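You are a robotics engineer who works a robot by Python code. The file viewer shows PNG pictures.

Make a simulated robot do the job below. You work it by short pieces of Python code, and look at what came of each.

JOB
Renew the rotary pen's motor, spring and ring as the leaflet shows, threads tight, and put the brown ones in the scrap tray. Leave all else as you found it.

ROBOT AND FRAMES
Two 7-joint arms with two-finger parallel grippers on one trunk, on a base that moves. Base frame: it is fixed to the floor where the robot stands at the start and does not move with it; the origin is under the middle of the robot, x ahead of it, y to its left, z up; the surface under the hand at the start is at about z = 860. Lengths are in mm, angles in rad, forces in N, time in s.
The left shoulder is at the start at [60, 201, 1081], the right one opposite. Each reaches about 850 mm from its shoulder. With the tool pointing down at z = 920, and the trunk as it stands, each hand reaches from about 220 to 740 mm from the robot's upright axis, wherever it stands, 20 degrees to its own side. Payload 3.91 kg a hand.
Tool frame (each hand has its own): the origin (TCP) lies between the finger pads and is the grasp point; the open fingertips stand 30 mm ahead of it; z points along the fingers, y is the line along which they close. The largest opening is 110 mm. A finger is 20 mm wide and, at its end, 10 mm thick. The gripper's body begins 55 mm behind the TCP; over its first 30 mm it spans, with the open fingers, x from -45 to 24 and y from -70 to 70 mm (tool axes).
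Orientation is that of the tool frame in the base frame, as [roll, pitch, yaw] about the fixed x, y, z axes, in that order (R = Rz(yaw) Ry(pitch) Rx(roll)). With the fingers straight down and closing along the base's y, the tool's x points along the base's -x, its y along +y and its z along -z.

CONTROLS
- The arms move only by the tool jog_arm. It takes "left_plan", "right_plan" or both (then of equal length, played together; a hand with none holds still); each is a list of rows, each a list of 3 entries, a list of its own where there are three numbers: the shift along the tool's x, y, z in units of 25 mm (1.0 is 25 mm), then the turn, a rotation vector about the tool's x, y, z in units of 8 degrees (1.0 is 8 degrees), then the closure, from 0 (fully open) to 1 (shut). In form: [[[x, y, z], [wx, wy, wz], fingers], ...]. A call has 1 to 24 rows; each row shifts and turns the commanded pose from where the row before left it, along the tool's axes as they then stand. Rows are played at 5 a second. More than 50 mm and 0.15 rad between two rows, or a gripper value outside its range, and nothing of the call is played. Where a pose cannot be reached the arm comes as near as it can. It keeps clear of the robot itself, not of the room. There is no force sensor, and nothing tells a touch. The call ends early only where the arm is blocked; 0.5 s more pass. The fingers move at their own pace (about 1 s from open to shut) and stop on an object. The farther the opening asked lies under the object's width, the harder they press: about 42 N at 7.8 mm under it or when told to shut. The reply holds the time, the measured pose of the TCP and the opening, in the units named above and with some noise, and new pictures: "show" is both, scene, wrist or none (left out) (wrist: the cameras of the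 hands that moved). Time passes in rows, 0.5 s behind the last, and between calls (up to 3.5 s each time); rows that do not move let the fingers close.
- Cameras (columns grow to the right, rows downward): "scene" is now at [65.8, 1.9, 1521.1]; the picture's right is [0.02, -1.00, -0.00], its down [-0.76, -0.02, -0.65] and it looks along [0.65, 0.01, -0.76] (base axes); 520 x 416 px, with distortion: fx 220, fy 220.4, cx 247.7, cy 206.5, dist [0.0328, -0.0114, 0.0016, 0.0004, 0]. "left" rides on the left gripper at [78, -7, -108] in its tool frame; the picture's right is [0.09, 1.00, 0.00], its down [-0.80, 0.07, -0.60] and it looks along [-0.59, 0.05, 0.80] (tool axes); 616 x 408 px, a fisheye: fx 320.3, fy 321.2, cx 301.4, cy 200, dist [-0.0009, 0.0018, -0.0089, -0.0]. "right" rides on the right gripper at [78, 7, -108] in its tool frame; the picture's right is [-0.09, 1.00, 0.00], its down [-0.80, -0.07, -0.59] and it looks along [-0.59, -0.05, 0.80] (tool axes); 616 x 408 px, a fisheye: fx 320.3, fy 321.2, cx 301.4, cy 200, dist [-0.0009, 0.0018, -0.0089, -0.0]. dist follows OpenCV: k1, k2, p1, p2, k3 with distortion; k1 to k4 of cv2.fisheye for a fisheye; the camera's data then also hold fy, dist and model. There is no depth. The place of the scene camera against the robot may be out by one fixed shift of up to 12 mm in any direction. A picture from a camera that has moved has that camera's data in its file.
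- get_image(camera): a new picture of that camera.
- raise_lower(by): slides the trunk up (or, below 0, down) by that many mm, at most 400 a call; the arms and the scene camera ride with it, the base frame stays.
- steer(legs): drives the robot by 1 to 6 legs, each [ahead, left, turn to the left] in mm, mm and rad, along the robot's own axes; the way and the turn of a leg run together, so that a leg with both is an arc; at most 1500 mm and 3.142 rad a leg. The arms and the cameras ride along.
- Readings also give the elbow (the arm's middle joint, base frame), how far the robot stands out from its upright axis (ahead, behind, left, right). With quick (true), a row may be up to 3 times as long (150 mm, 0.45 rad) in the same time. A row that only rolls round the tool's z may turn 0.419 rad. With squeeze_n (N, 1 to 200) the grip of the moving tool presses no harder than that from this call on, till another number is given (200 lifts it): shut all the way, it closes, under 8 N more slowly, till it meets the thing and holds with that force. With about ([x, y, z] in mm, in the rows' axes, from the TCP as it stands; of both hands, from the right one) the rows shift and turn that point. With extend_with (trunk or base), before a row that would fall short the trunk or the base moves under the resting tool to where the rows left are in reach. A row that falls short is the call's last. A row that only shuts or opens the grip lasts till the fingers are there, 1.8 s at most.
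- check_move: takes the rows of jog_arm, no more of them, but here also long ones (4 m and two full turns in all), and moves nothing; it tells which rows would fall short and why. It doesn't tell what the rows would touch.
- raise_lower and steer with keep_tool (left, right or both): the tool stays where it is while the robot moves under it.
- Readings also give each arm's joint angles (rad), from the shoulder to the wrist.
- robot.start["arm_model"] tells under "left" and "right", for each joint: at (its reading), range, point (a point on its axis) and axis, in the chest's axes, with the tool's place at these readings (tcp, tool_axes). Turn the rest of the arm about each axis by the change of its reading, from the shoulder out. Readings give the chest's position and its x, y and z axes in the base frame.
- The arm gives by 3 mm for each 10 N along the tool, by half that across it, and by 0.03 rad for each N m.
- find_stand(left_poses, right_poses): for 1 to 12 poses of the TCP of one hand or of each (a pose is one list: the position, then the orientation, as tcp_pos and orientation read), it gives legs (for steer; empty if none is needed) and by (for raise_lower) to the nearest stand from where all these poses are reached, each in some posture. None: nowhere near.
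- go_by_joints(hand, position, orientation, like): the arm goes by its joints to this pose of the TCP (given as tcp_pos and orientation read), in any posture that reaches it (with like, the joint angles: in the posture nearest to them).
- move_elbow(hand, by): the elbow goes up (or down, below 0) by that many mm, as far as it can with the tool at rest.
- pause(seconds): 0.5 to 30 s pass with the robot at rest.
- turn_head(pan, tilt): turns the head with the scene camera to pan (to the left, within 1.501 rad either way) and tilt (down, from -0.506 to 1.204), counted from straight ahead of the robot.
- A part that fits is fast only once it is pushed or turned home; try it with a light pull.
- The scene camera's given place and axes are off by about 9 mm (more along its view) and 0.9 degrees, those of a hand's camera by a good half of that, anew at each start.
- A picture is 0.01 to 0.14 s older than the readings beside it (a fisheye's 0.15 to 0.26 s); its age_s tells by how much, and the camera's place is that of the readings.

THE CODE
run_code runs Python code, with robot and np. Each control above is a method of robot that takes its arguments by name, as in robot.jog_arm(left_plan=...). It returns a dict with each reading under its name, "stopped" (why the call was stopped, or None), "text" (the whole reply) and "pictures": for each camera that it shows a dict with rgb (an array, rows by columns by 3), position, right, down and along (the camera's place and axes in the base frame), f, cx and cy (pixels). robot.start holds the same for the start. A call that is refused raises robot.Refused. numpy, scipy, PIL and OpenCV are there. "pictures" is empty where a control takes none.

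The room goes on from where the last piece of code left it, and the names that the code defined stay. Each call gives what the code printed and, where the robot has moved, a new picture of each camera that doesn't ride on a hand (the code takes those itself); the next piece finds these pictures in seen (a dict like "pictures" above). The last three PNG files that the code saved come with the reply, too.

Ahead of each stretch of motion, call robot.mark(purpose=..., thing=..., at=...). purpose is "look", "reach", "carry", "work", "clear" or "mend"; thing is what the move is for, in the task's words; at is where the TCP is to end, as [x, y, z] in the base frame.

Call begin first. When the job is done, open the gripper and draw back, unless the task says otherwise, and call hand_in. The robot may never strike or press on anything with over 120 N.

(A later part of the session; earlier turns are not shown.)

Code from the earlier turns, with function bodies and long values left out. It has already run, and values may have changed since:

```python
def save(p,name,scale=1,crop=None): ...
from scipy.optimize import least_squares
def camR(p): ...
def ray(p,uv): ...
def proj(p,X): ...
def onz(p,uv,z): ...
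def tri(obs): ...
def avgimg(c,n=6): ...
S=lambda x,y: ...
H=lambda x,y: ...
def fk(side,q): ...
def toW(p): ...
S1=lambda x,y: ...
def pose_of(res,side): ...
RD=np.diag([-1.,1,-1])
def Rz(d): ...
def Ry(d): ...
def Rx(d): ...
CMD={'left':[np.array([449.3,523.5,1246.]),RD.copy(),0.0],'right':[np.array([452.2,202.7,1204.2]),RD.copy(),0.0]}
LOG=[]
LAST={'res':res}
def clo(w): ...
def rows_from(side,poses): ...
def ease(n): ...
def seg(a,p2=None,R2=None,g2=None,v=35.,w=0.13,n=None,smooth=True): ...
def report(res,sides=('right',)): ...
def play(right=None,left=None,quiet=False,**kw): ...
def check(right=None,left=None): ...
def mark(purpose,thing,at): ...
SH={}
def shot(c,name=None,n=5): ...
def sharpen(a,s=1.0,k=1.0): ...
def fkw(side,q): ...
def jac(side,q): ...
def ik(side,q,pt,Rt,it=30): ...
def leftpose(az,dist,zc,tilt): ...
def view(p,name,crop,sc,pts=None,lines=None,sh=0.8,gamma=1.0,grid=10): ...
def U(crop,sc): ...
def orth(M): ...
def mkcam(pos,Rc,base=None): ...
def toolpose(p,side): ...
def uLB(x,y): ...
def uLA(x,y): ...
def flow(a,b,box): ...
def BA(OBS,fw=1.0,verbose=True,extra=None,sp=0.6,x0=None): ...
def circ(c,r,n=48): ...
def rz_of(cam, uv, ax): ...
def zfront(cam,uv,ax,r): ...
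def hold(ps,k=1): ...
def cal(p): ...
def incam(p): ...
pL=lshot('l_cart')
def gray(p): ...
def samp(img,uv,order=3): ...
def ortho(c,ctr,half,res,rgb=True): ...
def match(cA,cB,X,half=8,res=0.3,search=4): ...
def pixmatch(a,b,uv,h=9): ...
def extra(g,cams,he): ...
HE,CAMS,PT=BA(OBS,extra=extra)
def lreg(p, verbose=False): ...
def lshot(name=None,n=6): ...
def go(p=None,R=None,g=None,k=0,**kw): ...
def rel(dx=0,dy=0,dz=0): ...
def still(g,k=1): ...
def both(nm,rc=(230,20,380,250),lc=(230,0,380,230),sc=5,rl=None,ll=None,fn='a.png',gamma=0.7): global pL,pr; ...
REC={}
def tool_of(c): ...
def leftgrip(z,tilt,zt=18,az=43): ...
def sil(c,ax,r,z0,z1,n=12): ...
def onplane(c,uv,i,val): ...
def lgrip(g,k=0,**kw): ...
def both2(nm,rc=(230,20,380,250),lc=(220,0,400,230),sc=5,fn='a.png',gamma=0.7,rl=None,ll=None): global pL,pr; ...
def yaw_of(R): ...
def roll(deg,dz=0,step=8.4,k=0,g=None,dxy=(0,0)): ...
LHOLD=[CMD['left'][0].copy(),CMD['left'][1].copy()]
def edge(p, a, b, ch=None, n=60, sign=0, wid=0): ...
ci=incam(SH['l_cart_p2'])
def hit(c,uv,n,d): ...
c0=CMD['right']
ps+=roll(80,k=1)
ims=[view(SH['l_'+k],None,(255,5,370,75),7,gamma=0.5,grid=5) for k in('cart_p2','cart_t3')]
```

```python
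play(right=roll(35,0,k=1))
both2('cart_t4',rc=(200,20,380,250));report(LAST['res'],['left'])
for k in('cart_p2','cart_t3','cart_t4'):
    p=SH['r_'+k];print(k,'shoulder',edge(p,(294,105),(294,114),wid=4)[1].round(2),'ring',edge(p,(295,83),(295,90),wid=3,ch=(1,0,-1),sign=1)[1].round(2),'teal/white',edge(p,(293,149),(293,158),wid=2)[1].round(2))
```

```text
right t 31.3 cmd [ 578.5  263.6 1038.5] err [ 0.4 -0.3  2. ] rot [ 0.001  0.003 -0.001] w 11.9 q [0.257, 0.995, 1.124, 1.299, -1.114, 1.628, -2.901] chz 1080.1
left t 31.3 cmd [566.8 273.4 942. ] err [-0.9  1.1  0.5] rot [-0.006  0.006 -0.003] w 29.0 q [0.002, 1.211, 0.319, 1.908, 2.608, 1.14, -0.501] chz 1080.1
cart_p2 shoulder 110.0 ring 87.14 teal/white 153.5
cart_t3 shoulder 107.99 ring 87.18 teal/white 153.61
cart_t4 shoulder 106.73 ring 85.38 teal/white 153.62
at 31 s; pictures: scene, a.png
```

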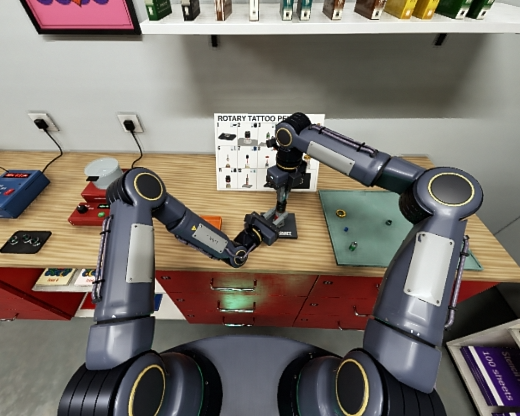

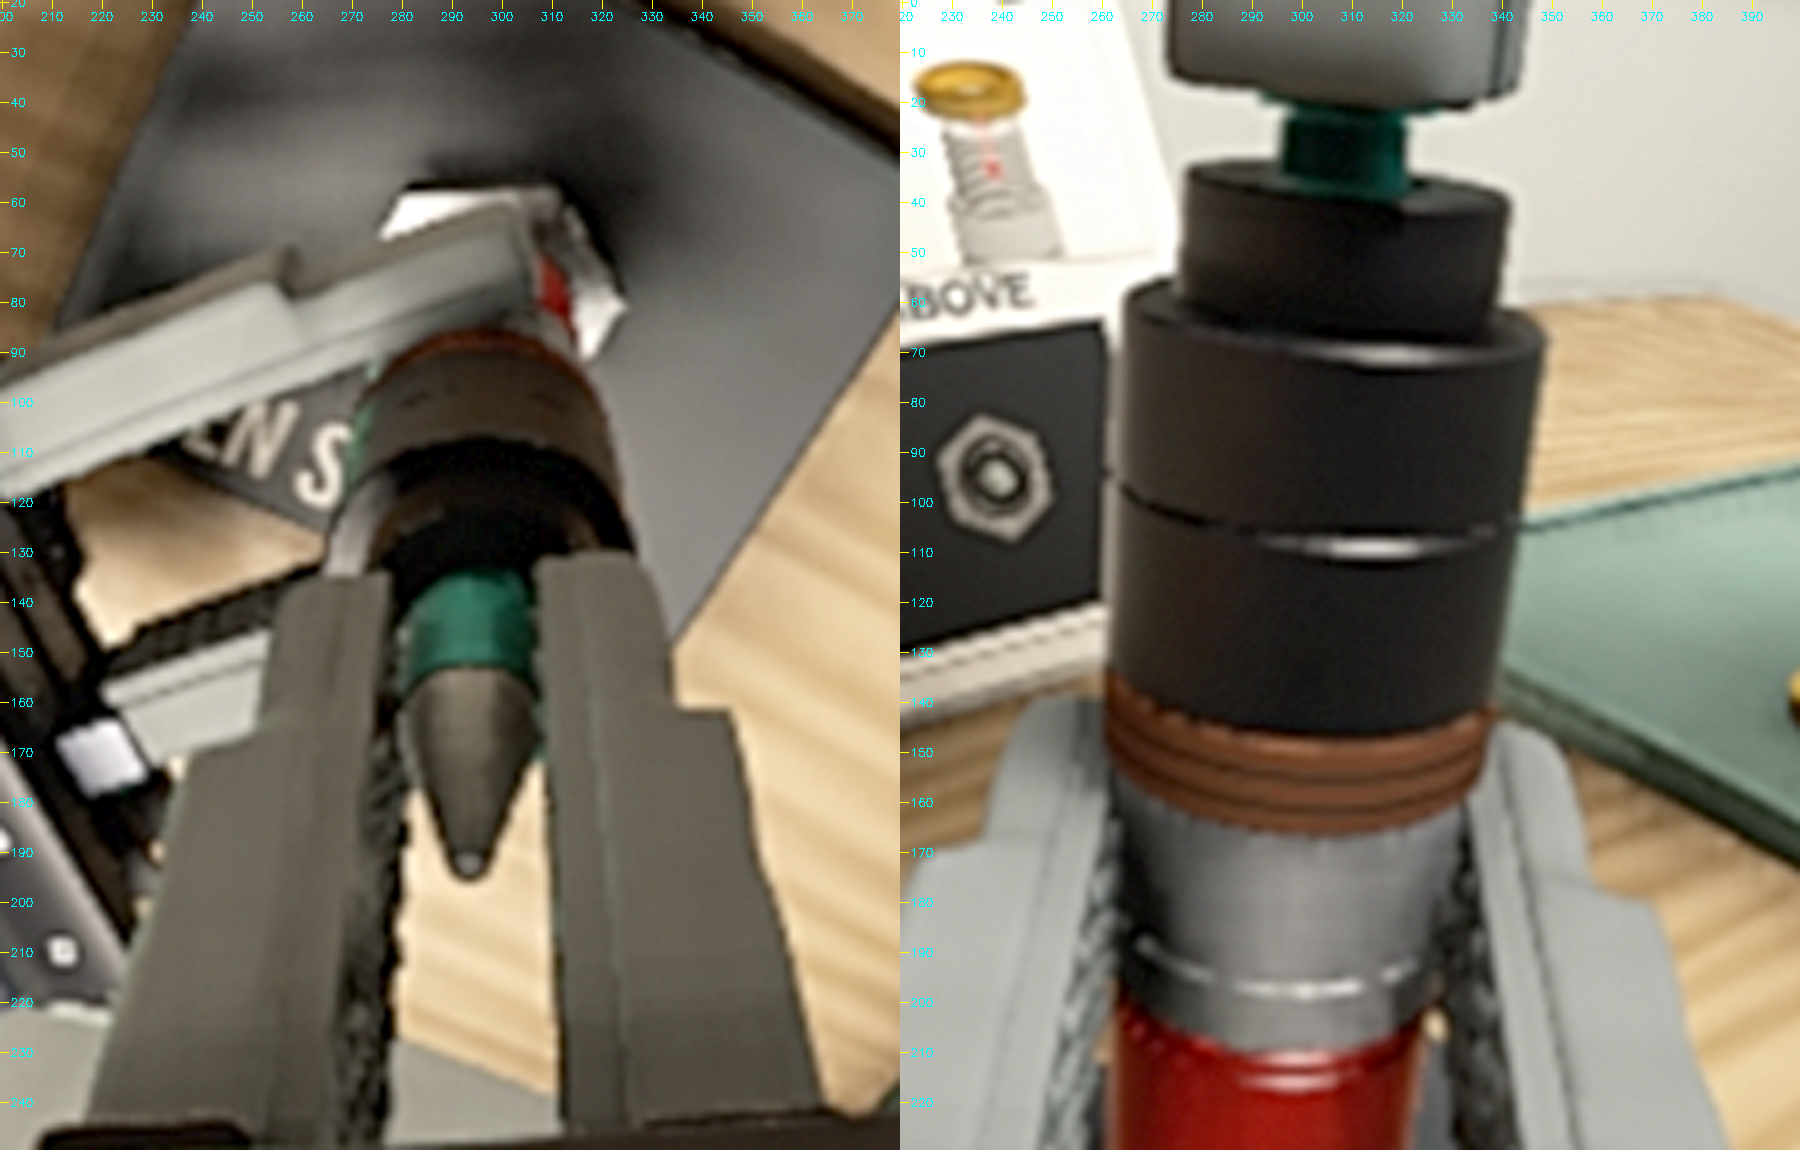

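```python
REC['cart']['turn']=(180,215)
mark('carry','cartridge of the pen',rel(dz=16))
go(rel(dz=16),n=3,k=1)
both2('cart_up',rc=(200,20,380,250),lc=(220,0,400,130),gamma=0.6)
```

```text
right t 32.2 cmd [ 578.5  263.6 1054.5] err [-1.5 -1.8  1.2] rot [ 0.001  0.003 -0.003] w 11.9 q [0.251, 0.986, 1.152, 1.279, -1.114, 1.667, -2.899] chz 1081.4
at 32 s; pictures: scene, a.png
```

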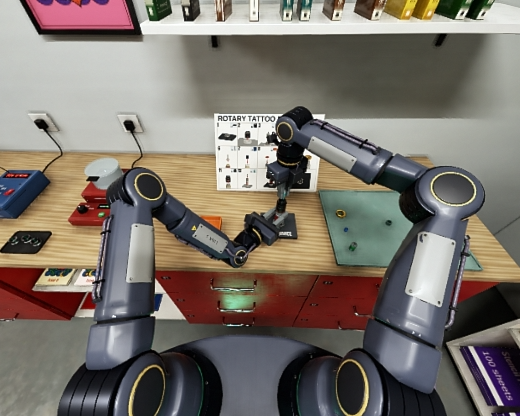

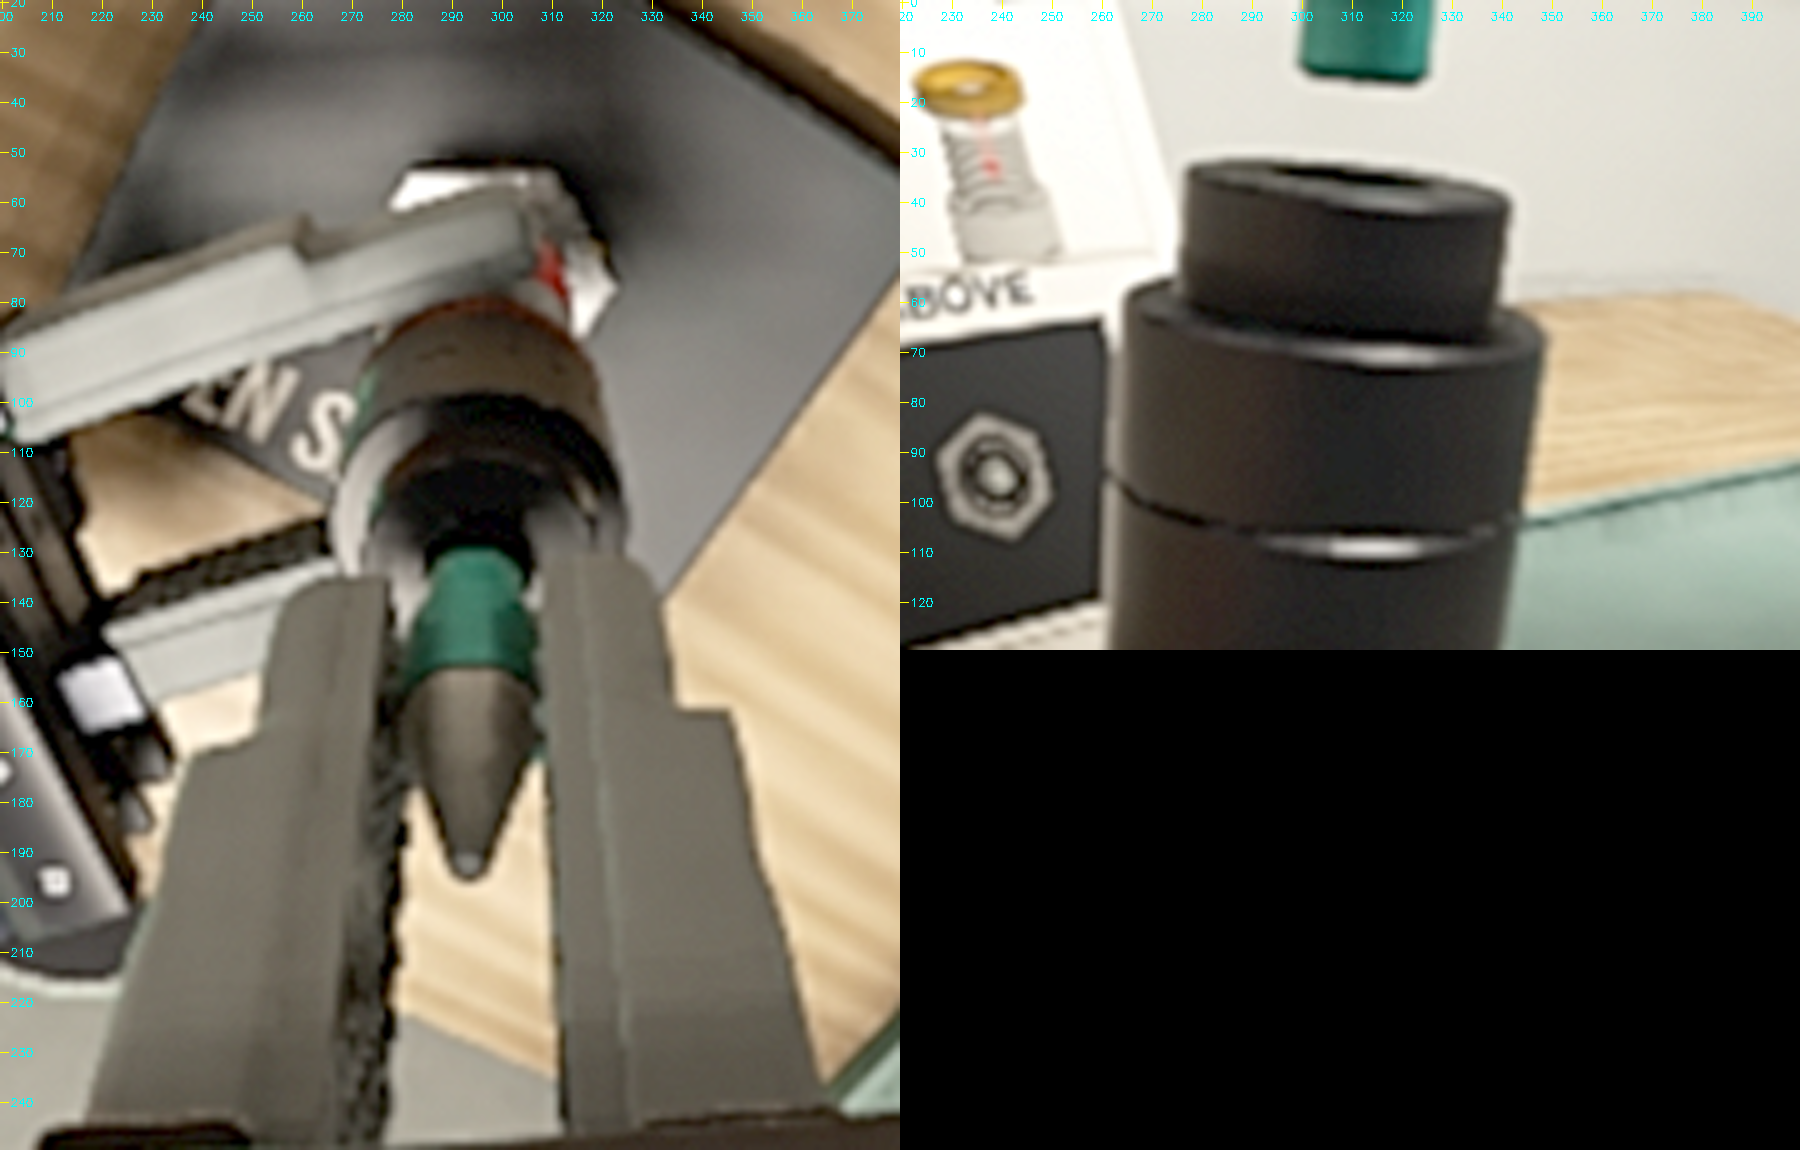

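```python
YAW={'y':215.}
def cur_yaw():
    y=yaw_of(CMD['right'][1]);y+=360*np.round((YAW['y']-y)/360);return y
def travel(p1,yaw1=None,g1=None,up0=25,up1=25,v=42.,pre=None,post=None,grange=(0,1),start=None,y0=None):
    p0,R0,g0=start or CMD['right'];p1=np.array(p1,float);y0=cur_yaw() if y0 is None else y0;yaw1=y0 if yaw1 is None else yaw1;g1=g0 if g1 is None else g1
    t=np.linspace(0,1,400)[:,None];c0=p0+[0,0,up0];c1=p1+[0,0,up1]
    B=(1-t)**3*p0+3*t*(1-t)**2*c0+3*t*t*(1-t)*c1+t**3*p1
    s_=np.r_[0,np.cumsum(np.linalg.norm(np.diff(B,axis=0),axis=1))];L=s_[-1]
    n=int(max(np.ceil(L/v)+2,np.ceil(abs(yaw1-y0)/8.4),2))
    w=np.minimum(np.minimum(np.arange(n)+1,n-np.arange(n)),3 if n>5 else 2).astype(float);f=np.cumsum(w)/w.sum()
    out=[]
    for i in range(n):
        p=np.array([np.interp(f[i]*L,s_,B[:,k]) for k in range(3)]);u=(i+1)/n
        out.append((p,Rz(y0+(yaw1-y0)*u)@RD,g0+(g1-g0)*float(np.clip((u-grange[0])/(grange[1]-grange[0]),0,1))))
    YAW['y']=yaw1
    return out
ps=travel([592,-136,950],45,up0=45,up1=60)
check(right=ps[:24])
mark('carry','cartridge to its holder on the mat',[592,-136,950])
play(right=hold(ps,1))
pr=shot('right','r_h1a',8);c=cal(pr)
view(pr,'a.png',(100,0,560,250),3.5,gamma=0.8,grid=20,pts=proj(c,[PT[k] for k in('h1','h2','h3','mtip','spr','ring')]))
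view(pr,'b.png',(255,75,335,165),11,gamma=0.7,grid=5)
```

```text
every row is in reach
right t 37.4 cmd [ 592. -136.  950.] err [-1.3  0.2  0.4] rot [0.003 0.002 0.004] w 11.9 q [0.778, 0.901, 0.717, 0.944, -0.892, 1.393, -0.948] chz 1078.8
at 37 s; pictures: scene, a.png, b.png
```

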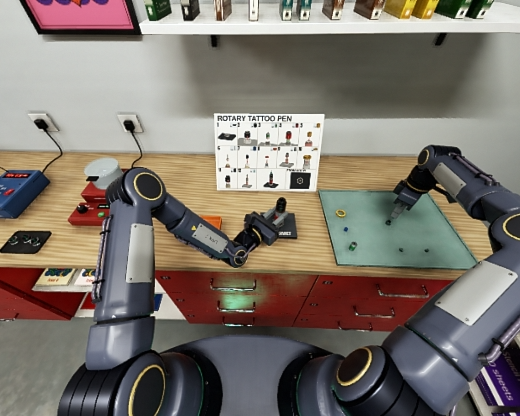

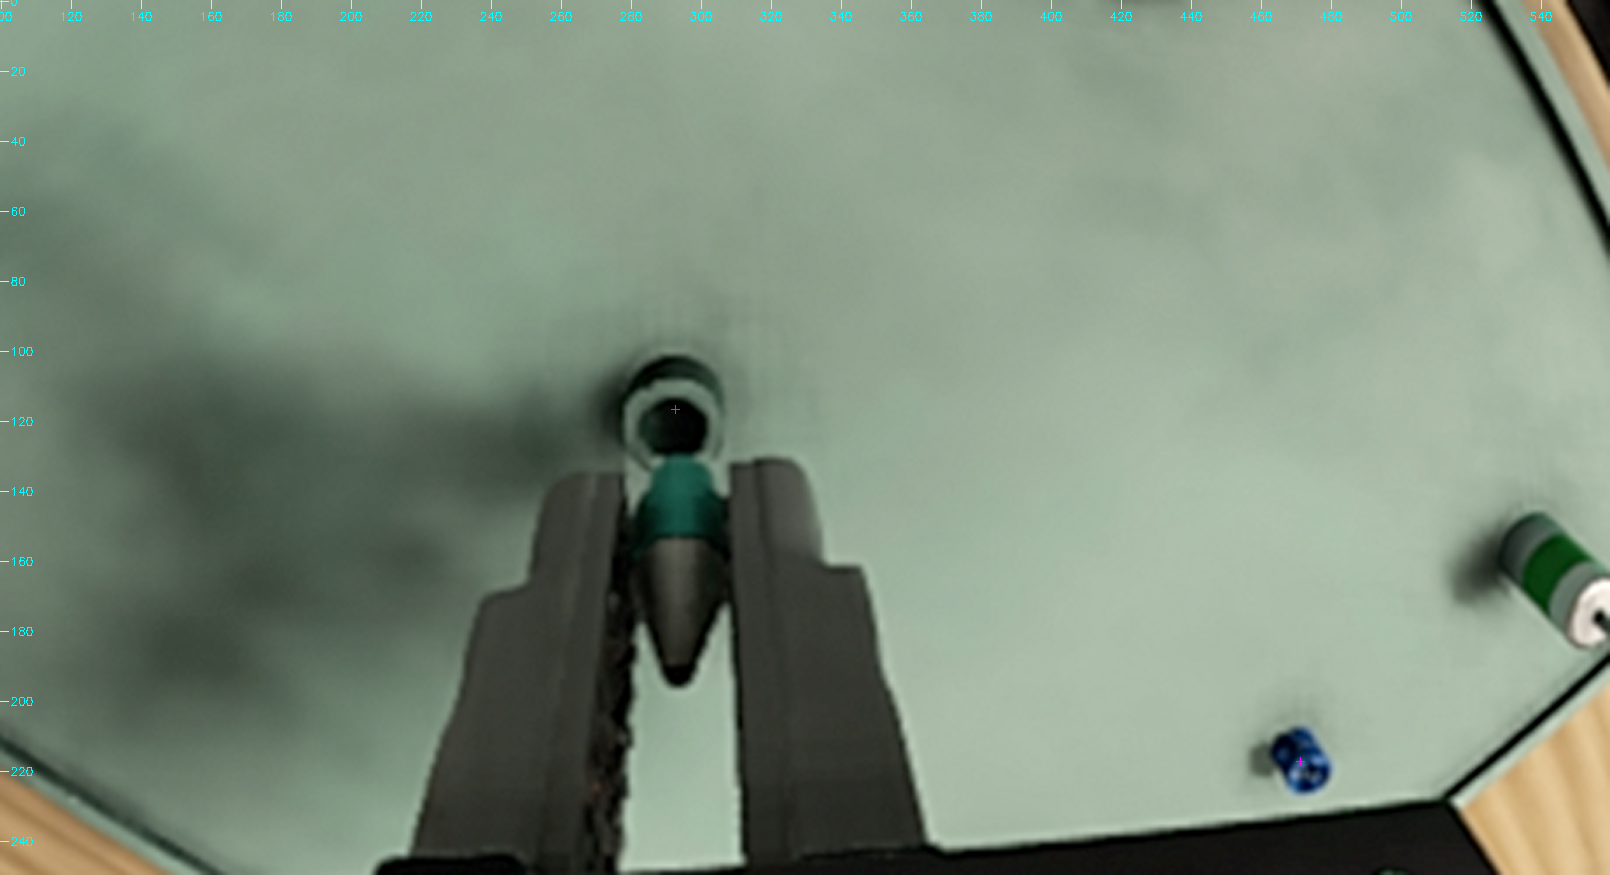

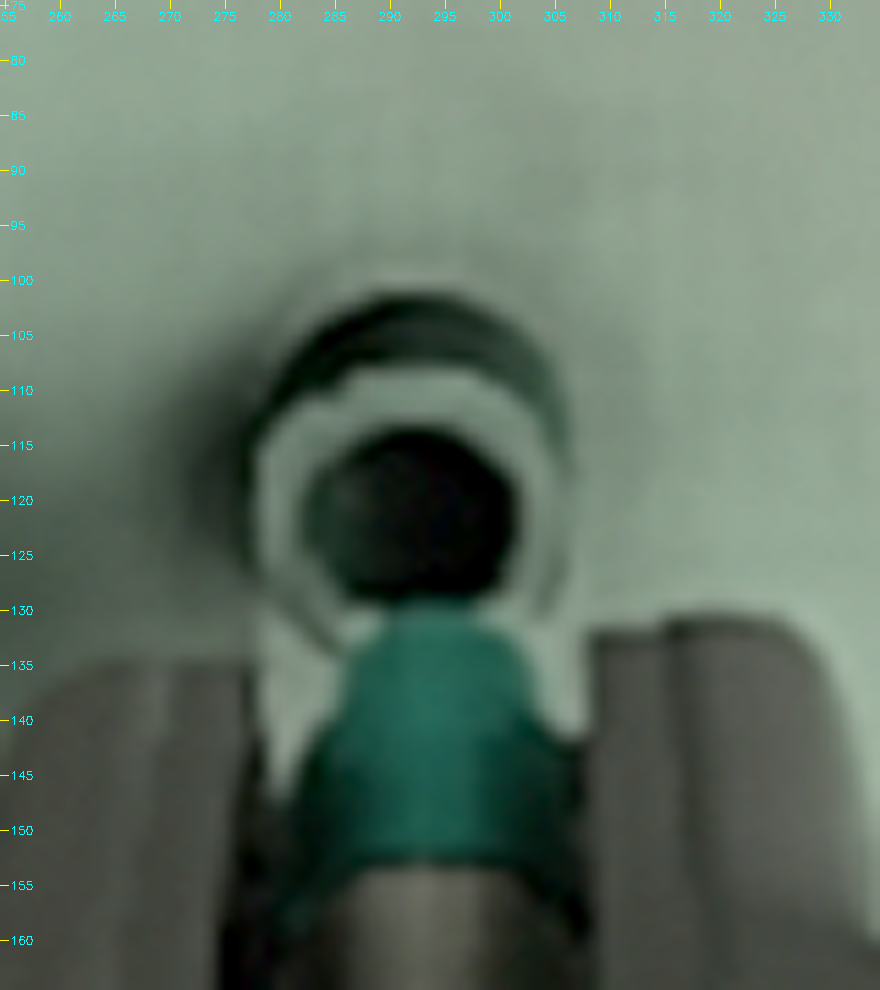

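```python
def fitcirc(c,ctr,r,a0=0,a1=360,sign=0,ch=None,sw=2.5,fix_r=False,it=3,n=None,skip=None):
    # circle in a plane z=const of c's frame; angle 0 points toward the camera; sign>0: brighter outside
    ctr=np.array(ctr,float);v=c['position'][:2]-ctr[:2];b=np.arctan2(v[1],v[0])
    ang=np.linspace(a0,a1,n or max(7,int((a1-a0)/8)))
    if skip: ang=np.array([a for a in ang if not any(lo<=a<=hi for lo,hi in skip)])
    ang=b+np.radians(ang);D=np.stack([np.cos(ang),np.sin(ang),0*ang],1);T=np.stack([-np.sin(ang),np.cos(ang),0*ang],1)
    for k in range(it):
        Q=proj(c,ctr+r*D);t=proj(c,ctr+r*D+0.1*T)-Q;N=np.stack([t[:,1],-t[:,0]],1);N/=np.linalg.norm(N,axis=1)[:,None]
        N*=np.sign(((proj(c,ctr+(r+.1)*D)-Q)*N).sum(1))[:,None]
        w=sw if k==0 else min(sw,2.0)
        E=np.array([edge(c,q-w*m,q+w*m,ch=ch,sign=sign,n=25) for q,m in zip(Q,N)]);ok=np.isfinite(E).all(1)
        def f(x): return ((proj(c,np.r_[x[:2],ctr[2]]+(r if fix_r else x[2])*D[ok])-E[ok])*N[ok]).sum(1)
        s_=least_squares(f,np.r_[ctr[:2],r],loss='cauchy',f_scale=0.3);ctr[:2]=s_.x[:2]
        if not fix_r: r=s_.x[2]
    return ctr,float(r),round(float(np.median(np.abs(s_.fun))),2)
import warnings;warnings.filterwarnings('ignore')
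def toolpt(c,X): pt,Rt=c['tool'];return Rt.T@(np.array(X)-pt)
ci=incam(pr);print(c['tool'][0])
for z in(878,879.5,881):
    h=onz(c,(292,122),z);h,r_,e=fitcirc(c,h,5.7,-130,130,sign=1);print('hole',h,r_,e,toolpt(c,h))
print('outer top',fitcirc(c,[*h[:2],879.5],8.4,-60,60,sign=-1,sw=2,fix_r=True))
for z in(866,867.5,869): print('outer bot',fitcirc(c,[*h[:2],z],8.4,-50,50,sign=1,fix_r=True))
st=fitcirc(incam(SH['r_cart_up']),[0,0,46.2],4.5,-80,80,ch=(-1,1,0),sign=-1,fix_r=True);print('stem',st)
print('teal top',fitcirc(incam(SH['r_cart_g']),[0,0,16],6.2,-70,70,ch=(1,0,0),sign=-1,fix_r=False))
print('teal bot',fitcirc(incam(SH['r_cart_g']),[0,0,32.2],6.5,-70,70,ch=(0,1,0),sign=-1,fix_r=True))
print('tip',onplane(ci,(293.4,191.5),2,-3.8))
```

```text
[ 590.901 -135.959  949.884]
hole [ 594.111 -135.38   878.   ] 5.939460408293941 0.16 [-2.664 -2.278 71.872]
hole [ 593.618 -135.766  879.5  ] 5.888324628956923 0.16 [-2.044 -2.19  70.373]
hole [ 593.126 -136.151  881.   ] 5.837166111920056 0.16 [-1.423 -2.103 68.873]
outer top (array([ 593.1  , -136.182,  879.5  ]), 8.4, 0.22)
outer bot (array([ 593.357, -135.73 ,  866.   ]), 8.4, 0.07)
outer bot (array([ 592.965, -136.041,  867.5  ]), 8.4, 0.07)
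outer bot (array([ 592.573, -136.351,  869.   ]), 8.4, 0.07)
stem (array([-0.448, -0.038, 46.2  ]), 4.5, 0.06)
teal top (array([ 0.358, -0.001, 16.   ]), 6.037606565626936, 0.09)
teal bot (array([ 0.753, -0.087, 32.2  ]), 6.5, 0.11)
tip [ 0.91   0.058 -3.8  ]
at 37 s; pictures: none, as the robot has not moved
```

```python
mark('carry','cartridge to its holder on the mat',[595,-136,928])
go([595,-136,928],n=3,k=1)
pr=shot('right','r_h1b',8);c=cal(pr);print(c['tool'][0])
for z in(878,879.5,881):
    h=onz(c,(293,137),z);h,r_,e=fitcirc(c,h,8.45,-70,70,sign=-1,sw=2.5,fix_r=True);print('outer top',h,r_,e,toolpt(c,h))
print(fitcirc(c,[*h[:2],867.5],8.45,-60,60,sign=1,fix_r=True))
view(pr,'b.png',(255,85,335,175),11,gamma=0.7,grid=5)
```

```text
right t 38.5 cmd [ 595. -136.  928.] err [-1.9 -0.6  0.5] rot [0.003 0.002 0.004] w 11.9 q [0.78, 0.934, 0.702, 0.948, -0.901, 1.354, -0.944] chz 1078.8
[ 592.814 -135.688  929.08 ]
outer top [ 592.574 -134.25   878.   ] 8.45 0.27 [-0.915  0.835 51.085]
outer top [ 592.941 -136.888  879.5  ] 8.45 0.08 [ 0.701 -1.273 49.573]
outer top [ 592.183 -137.143  881.   ] 8.45 0.11 [ 1.418 -0.905 48.076]
(array([ 592.375, -136.673,  867.5  ]), 8.45, 0.06)
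at 39 s; pictures: scene, b.png
```

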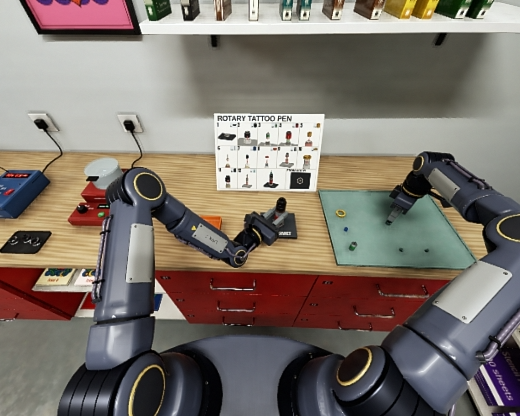

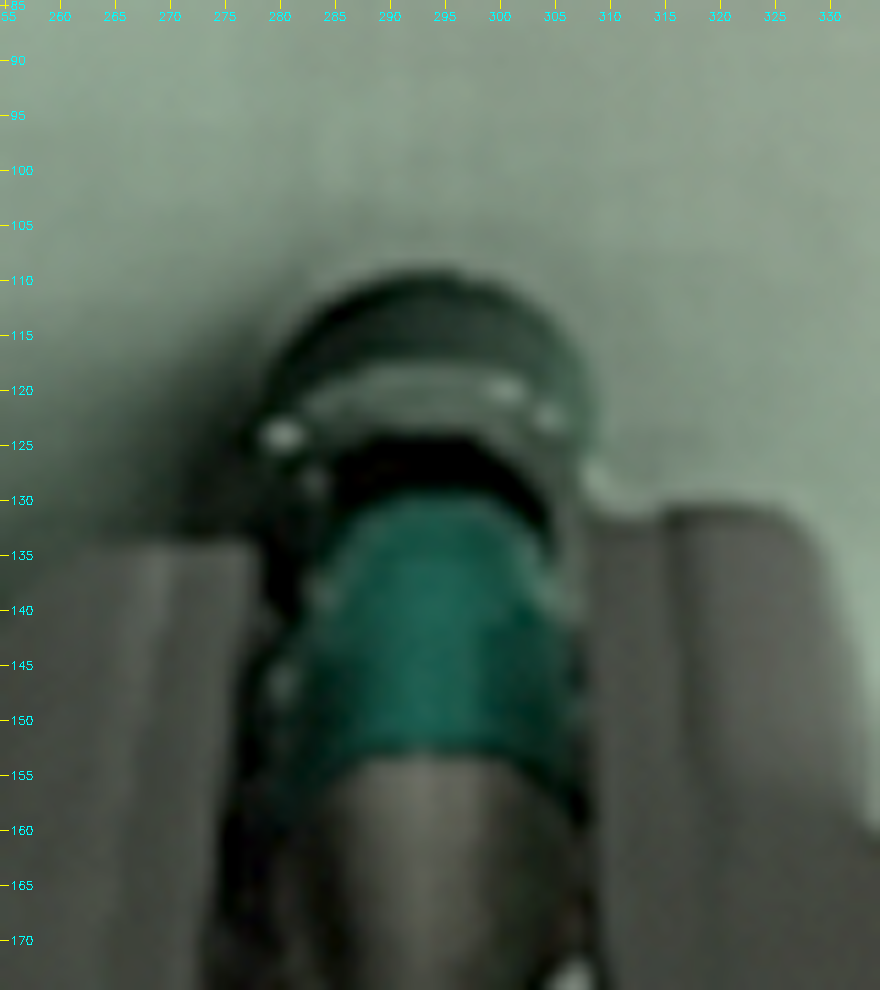

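```python
mark('carry','cartridge to its holder on the mat',[595,-136.5,912.3])
go([595,-136.5,912.3],n=4,k=1)
pr=shot('right','r_h1c',8);c=cal(pr);print(c['tool'][0])
print(fitcirc(c,[592.4,-136.7,867.5],8.45,-60,60,sign=1,fix_r=True))
print('teal top',fitcirc(incam(pr),[0,0,16],6.04,-70,70,ch=(1,0,0),sign=-1,fix_r=True))
REC['cart']['put']=[CMD['right'][0].copy(),cur_yaw()]
a=view(pr,None,(255,95,335,205),8,gamma=0.7,grid=5)
r_=LAST['res'];print(fkw('right',r_['right_joint angles'])[0]-CMD['right'][0],[fkw('right',e['res']['right_joint angles'])[0]-e['cmd']['right'][0] for e in LOG[-3:-1]])
save(a,'a.png')
```

```text
right t 39.6 cmd [ 595.  -136.5  912.3] err [-1.4 -0.4  1.3] rot [ 0.     0.    -0.002] w 11.9 q [0.784, 0.953, 0.688, 0.956, -0.908, 1.319, -0.932] chz 1078.8
[ 593.844 -136.68   913.545]
(array([ 592.016, -137.662,  867.5  ]), 8.45, 0.08)
teal top (array([ 0.602, -0.034, 16.   ]), 6.04, 0.18)
[-5.157 -1.619  5.695] [array([-5.636, -1.301,  4.851]), array([-6.008, -0.886,  5.111])]
at 40 s; pictures: scene, a.png
```

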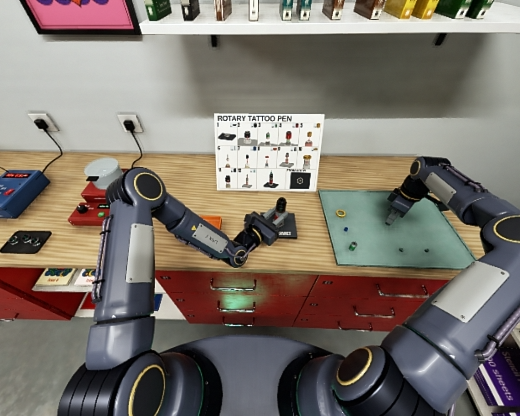

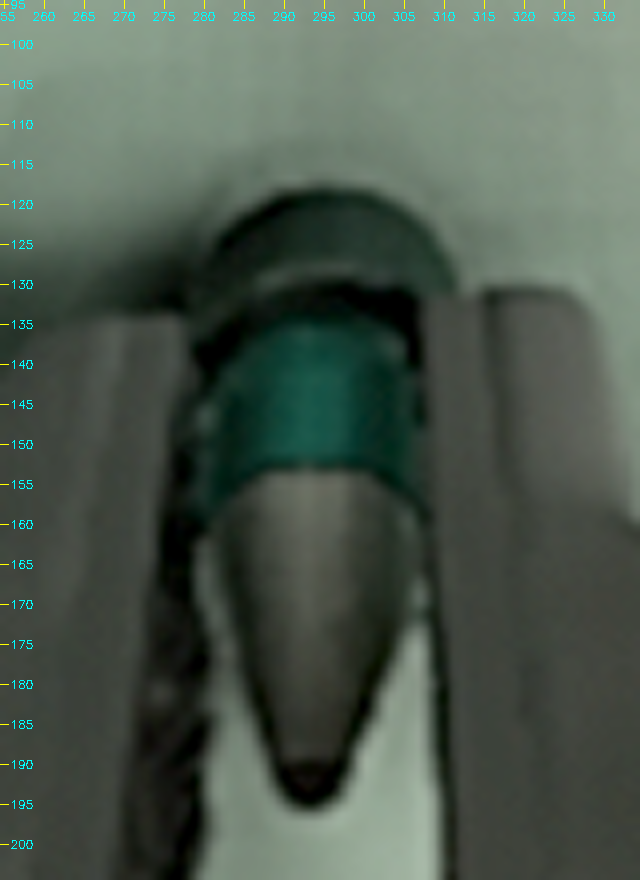

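```python
mark('clear','cartridge of the pen',rel(dz=40))
ps=still(clo(26));ps+=seg(ps[-1],rel(dz=40),n=3)
play(right=ps)
pr=shot('right','r_h1d',6);a=view(pr,None,(245,85,345,205),7,gamma=0.7,grid=10)
ps=travel([578.3,263.6,1045],-110,clo(48),up0=90,up1=30)
ps=ps+seg(ps[-1],[578.3,263.6,997],n=3)
mark('reach','grip of the pen',[578.3,263.6,997])
play(right=hold(ps,1))
save(a,'b.png')
both2('grip0',rc=(210,40,380,250),lc=(190,0,420,210))
```

```text
right t 41.6 cmd [ 595.  -136.5  952.3] err [ 0.1 -0.4  1.6] rot [ 0.001  0.001 -0.002] w 26.0 q [0.771, 0.911, 0.728, 0.922, -0.902, 1.405, -0.944] chz 1080.9
right t 47.4 cmd [578.3 263.6 997. ] err [-1.4 -0.2  1.5] rot [-0.003  0.005 -0.   ] w 48.1 q [-0.084, 0.789, 0.335, 1.358, -0.607, 1.225, 2.531] chz 1081.0
at 47 s; pictures: scene, b.png, a.png
```

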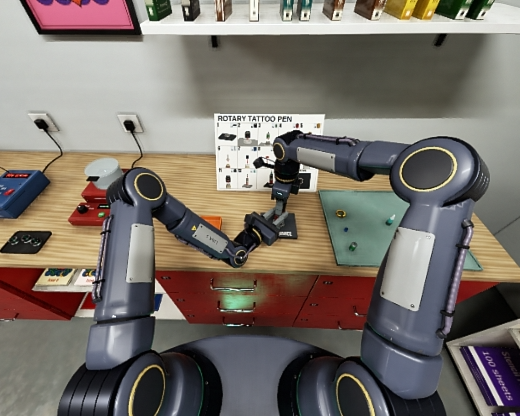

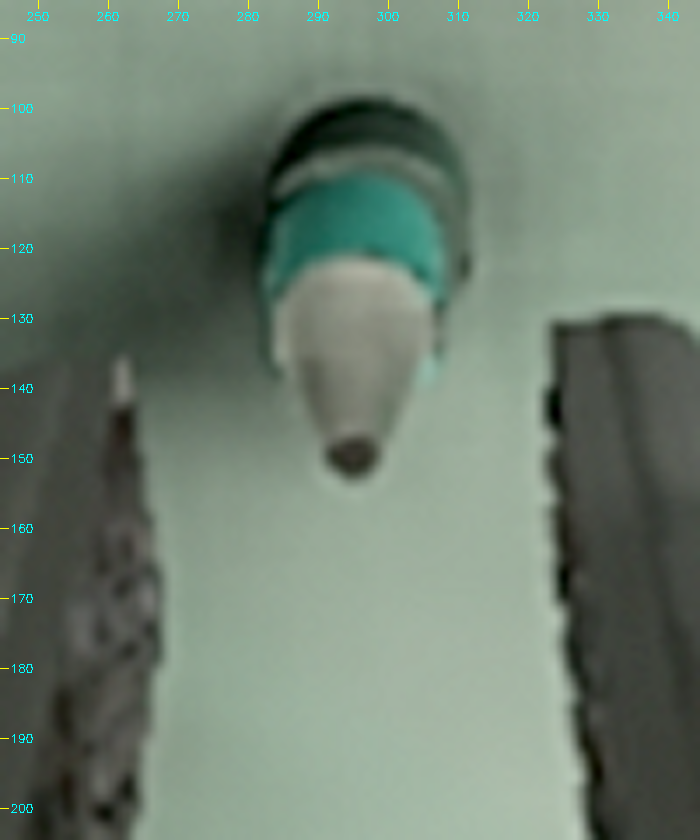

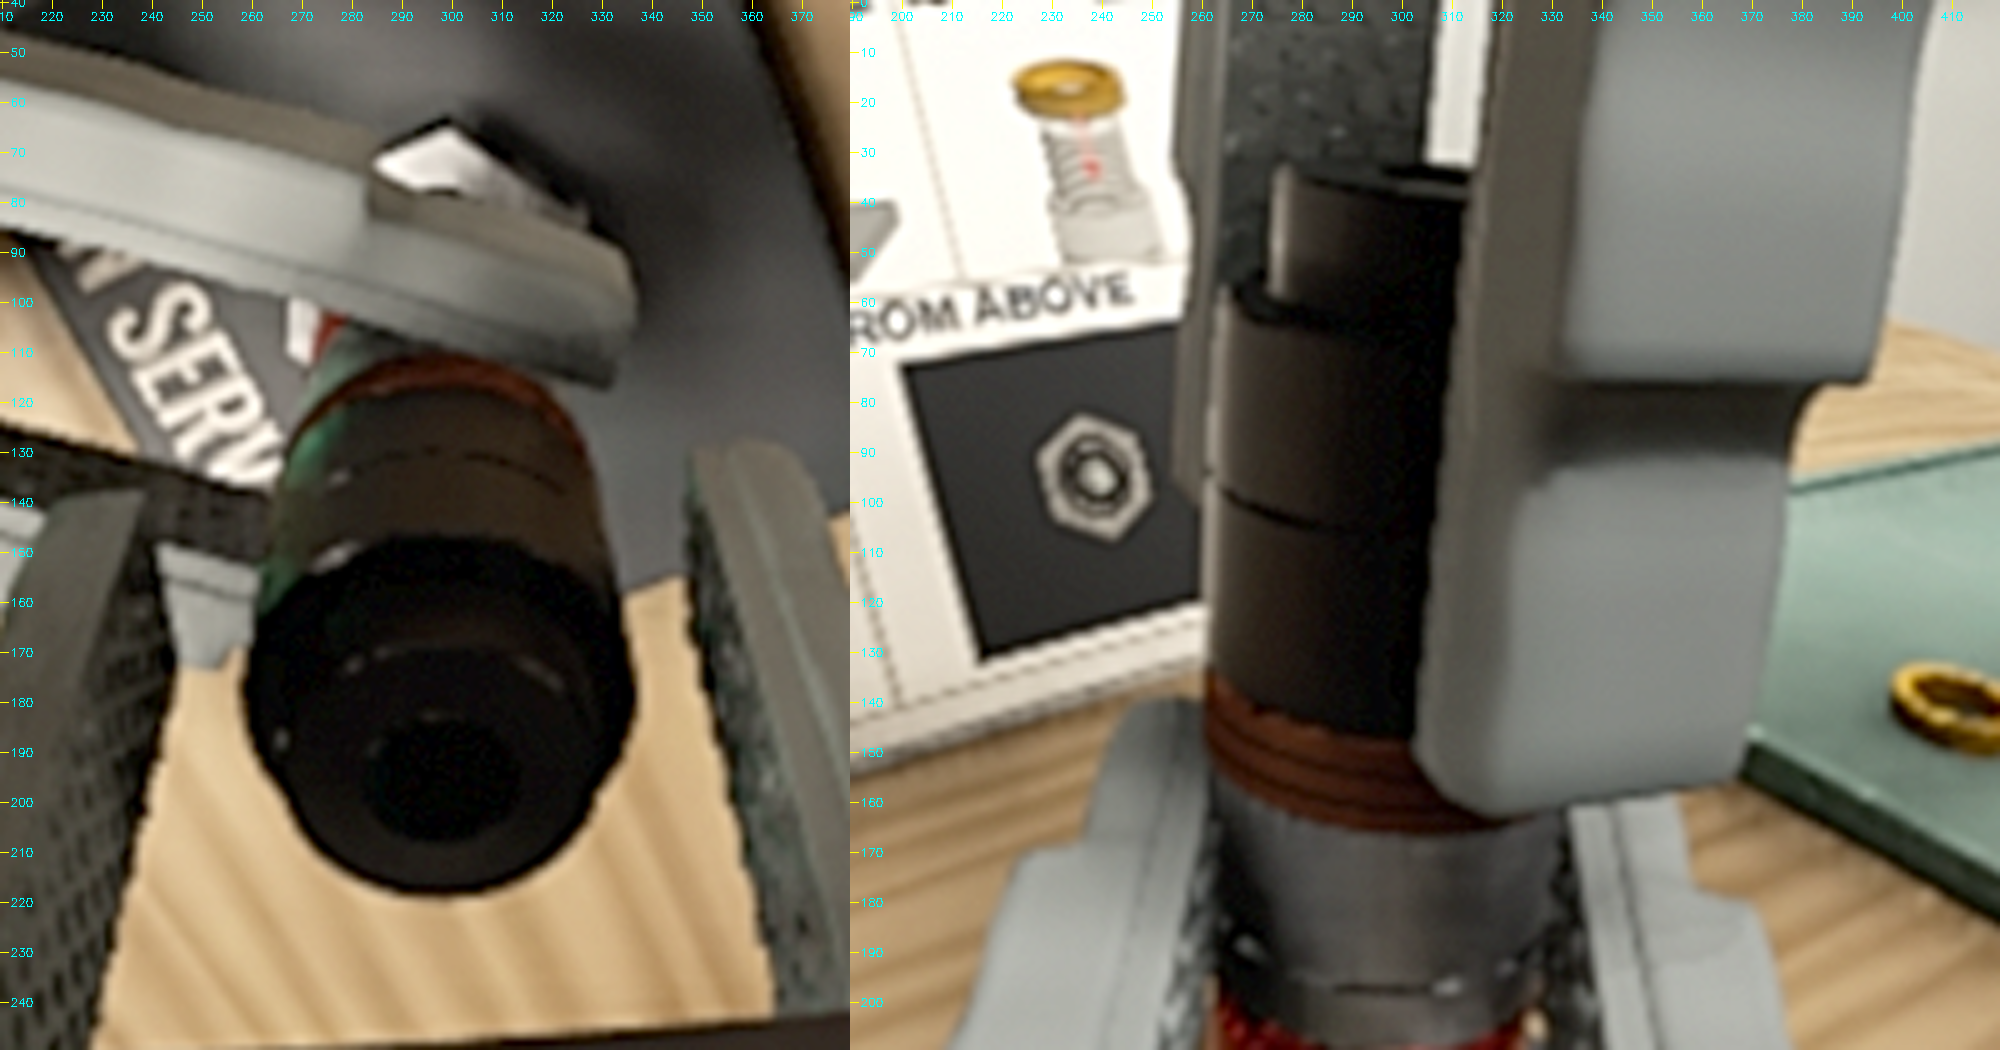

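```python
ci=incam(pr)
for dz in(-1,0,1):
    print(dz,'nose far',fitcirc(ci,[0,1.5,-3.1+dz],12,130,230,sign=1,sw=4,fix_r=True),'shoulder',fitcirc(ci,[0,1.5,6.7+dz],15.8,-110,110,sign=1,sw=4,skip=[(-90,-40),(40,90)]),'hole',fitcirc(ci,[0,1.5,-3.1+dz],5.5,sign=1,sw=3))
print(cal(pr)['tool'][0])
cl=cal(pL);print(cl['tool'][0]+18*cl['tool'][1][:,2])
```

```text
-1 nose far (array([-0.63 ,  1.414, -4.1  ]), 12.0, 0.05) shoulder (array([-0.939,  1.32 ,  5.7  ]), 15.8994826611267, 0.13) hole (array([-1.118,  1.539, -4.1  ]), 5.942403385500544, 0.4)
0 nose far (array([-1.481,  1.336, -3.1  ]), 12.0, 0.05) shoulder (array([-1.59 ,  1.259,  6.7  ]), 16.046691569757296, 0.13) hole (array([-1.849,  1.478, -3.1  ]), 5.999796950318431, 0.38)
1 nose far (array([-2.33,  1.26, -2.1 ]), 12.0, 0.06) shoulder (array([-2.242,  1.199,  7.7  ]), 16.19436839941124, 0.14) hole (array([-2.396,  1.787, -2.1  ]), 5.732479629662872, 0.26)
[577.136 263.573 997.915]
[578.809 262.695 941.627]
at 47 s; pictures: none, as the robot has not moved
```

```python
def tool2w(x,y): return (CMD['right'][1]@np.array([x,y,0]))*[1,1,0]
def chain(*fs):
    # build a path from steps, each planned from the end of the one before
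    c0=CMD['right'];ps=[]
    for f in fs:
        q=f();ps+=q;CMD['right']=list(q[-1]);YAW['y']=YAW['y']
    CMD['right']=c0;return ps
def rollp(deg,step=16.,k=0):
    p,R,g=CMD['right'];n=int(np.ceil(abs(deg)/step))+1;YAW['y']=cur_yaw()+deg
    return hold([(p.copy(),Rz(deg*s)@R,g) for s in ease(n)],k)
t_=CMD['right'][0]+tool2w(-1.1,1.3)
mark('reach','grip of the pen',t_)
play(right=chain(lambda:seg(CMD['right'],t_,n=1),lambda:still(1.0)),squeeze_n=40)
pr=shot('right','r_grip_g',6);ci=incam(pr)
print('nose far',fitcirc(ci,[0,0,-3.6],12,140,220,sign=1,sw=4,fix_r=True),'shoulder',fitcirc(ci,[0,0,6.2],15.9,-45,45,sign=1,sw=4,fix_r=True))
REC['grip']={'cmd':CMD['right'][0].copy(),'yaw':cur_yaw()}
mark('work','grip of the pen (unscrew)',rel(dz=3))
play(right=chain(lambda:roll(8,3),lambda:rollp(212,k=1)))
both2('grip1',rc=(210,40,380,250),lc=(190,0,420,210));report(LAST['res'],['left'])
```

```text
right t 48.8 cmd [579.1 262.1 997. ] err [-0.3 -1.4  1.6] rot [ 0.001  0.006 -0.   ] w 31.6 q [-0.079, 0.789, 0.335, 1.353, -0.604, 1.227, 2.52] chz 1081.0
nose far (array([ 1.291,  0.1  , -3.6  ]), 12.0, 0.11) shoulder (array([0.931, 0.115, 6.2  ]), 15.9, 0.43)
right t 52.4 cmd [ 579.1  262.1 1000. ] err [-2.1  1.9 -0.7] rot [0.012 0.006 0.003] w 31.3 q [0.253, 0.986, 0.988, 1.356, -1.065, 1.485, -1.082] chz 1080.5
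left t 52.4 cmd [566.8 273.4 942. ] err [0.2 0.6 0.5] rot [-0.     0.002 -0.003] w 29.0 q [-0.003, 1.208, 0.318, 1.908, 2.616, 1.136, -0.51] chz 1080.5
at 52 s; pictures: scene, a.png
```

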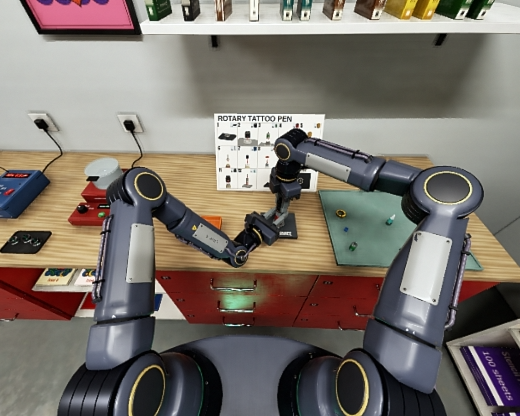

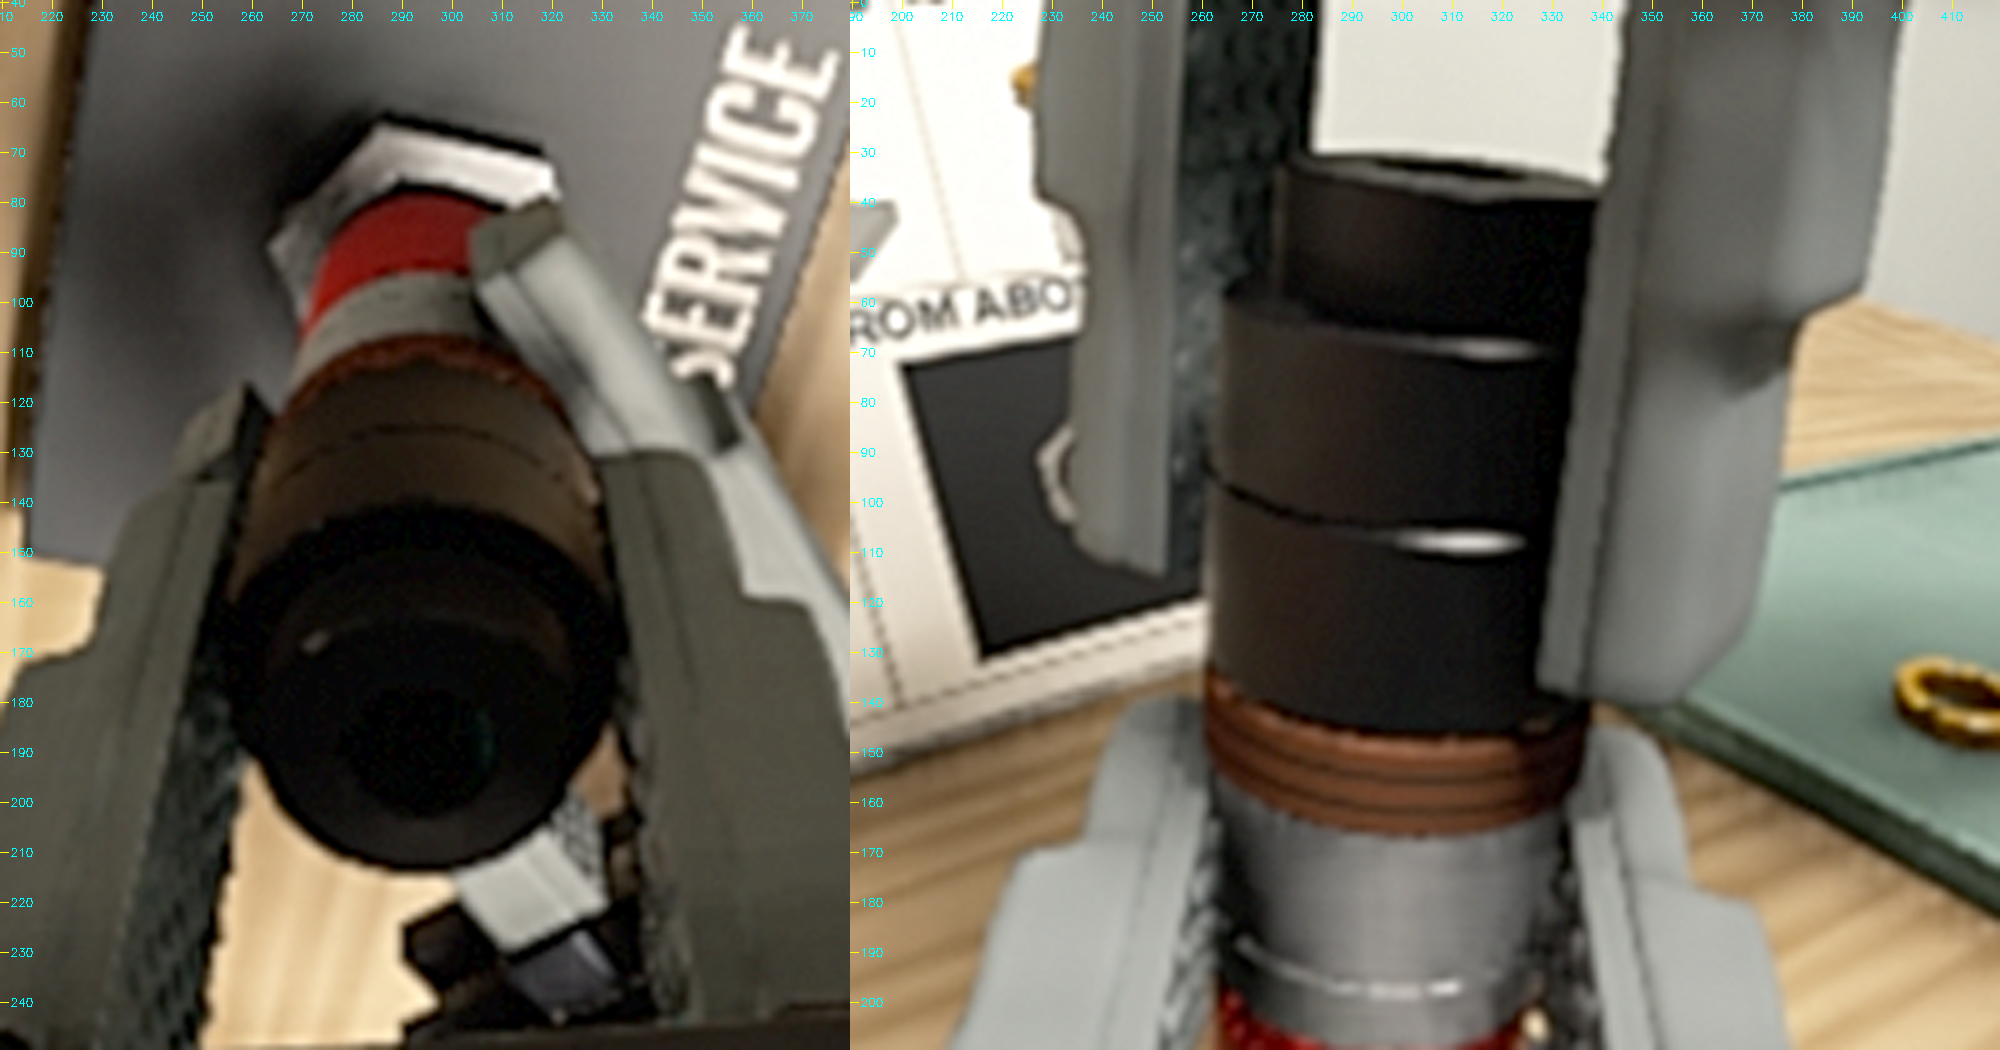

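```python
def roll(deg,dz=0,step=8.4,k=0,g=None,dxy=(0,0)):
    p,R,g0=CMD['right'];n=int(np.ceil(abs(deg)/step));YAW['y']=cur_yaw()+deg
    return hold([(p+np.array([dxy[0],dxy[1],dz])*s,Rz(deg*s)@R,g0 if g is None else g0+(g-g0)*s) for s in np.arange(1,n+1)/n],k)
print(cur_yaw())
play(right=chain(lambda:roll(8,0.7,dxy=(-1.0,1.4)),lambda:rollp(95,k=1)))
both2('grip2',rc=(210,40,380,250),lc=(190,0,420,210));report(LAST['res'],['left'])
```

```text
110.0
right t 54.4 cmd [ 578.1  263.5 1000.7] err [-1.6  0.2 -1.1] rot [0.001 0.004 0.001] w 31.3 q [0.311, 1.084, 1.169, 1.356, -1.213, 1.604, -2.82] chz 1079.6
left t 54.4 cmd [566.8 273.4 942. ] err [-1.6  0.8  0.8] rot [-0.009  0.006  0.002] w 29.0 q [0.002, 1.21, 0.321, 1.909, 2.611, 1.141, -0.501] chz 1079.6
at 54 s; pictures: scene, a.png
```

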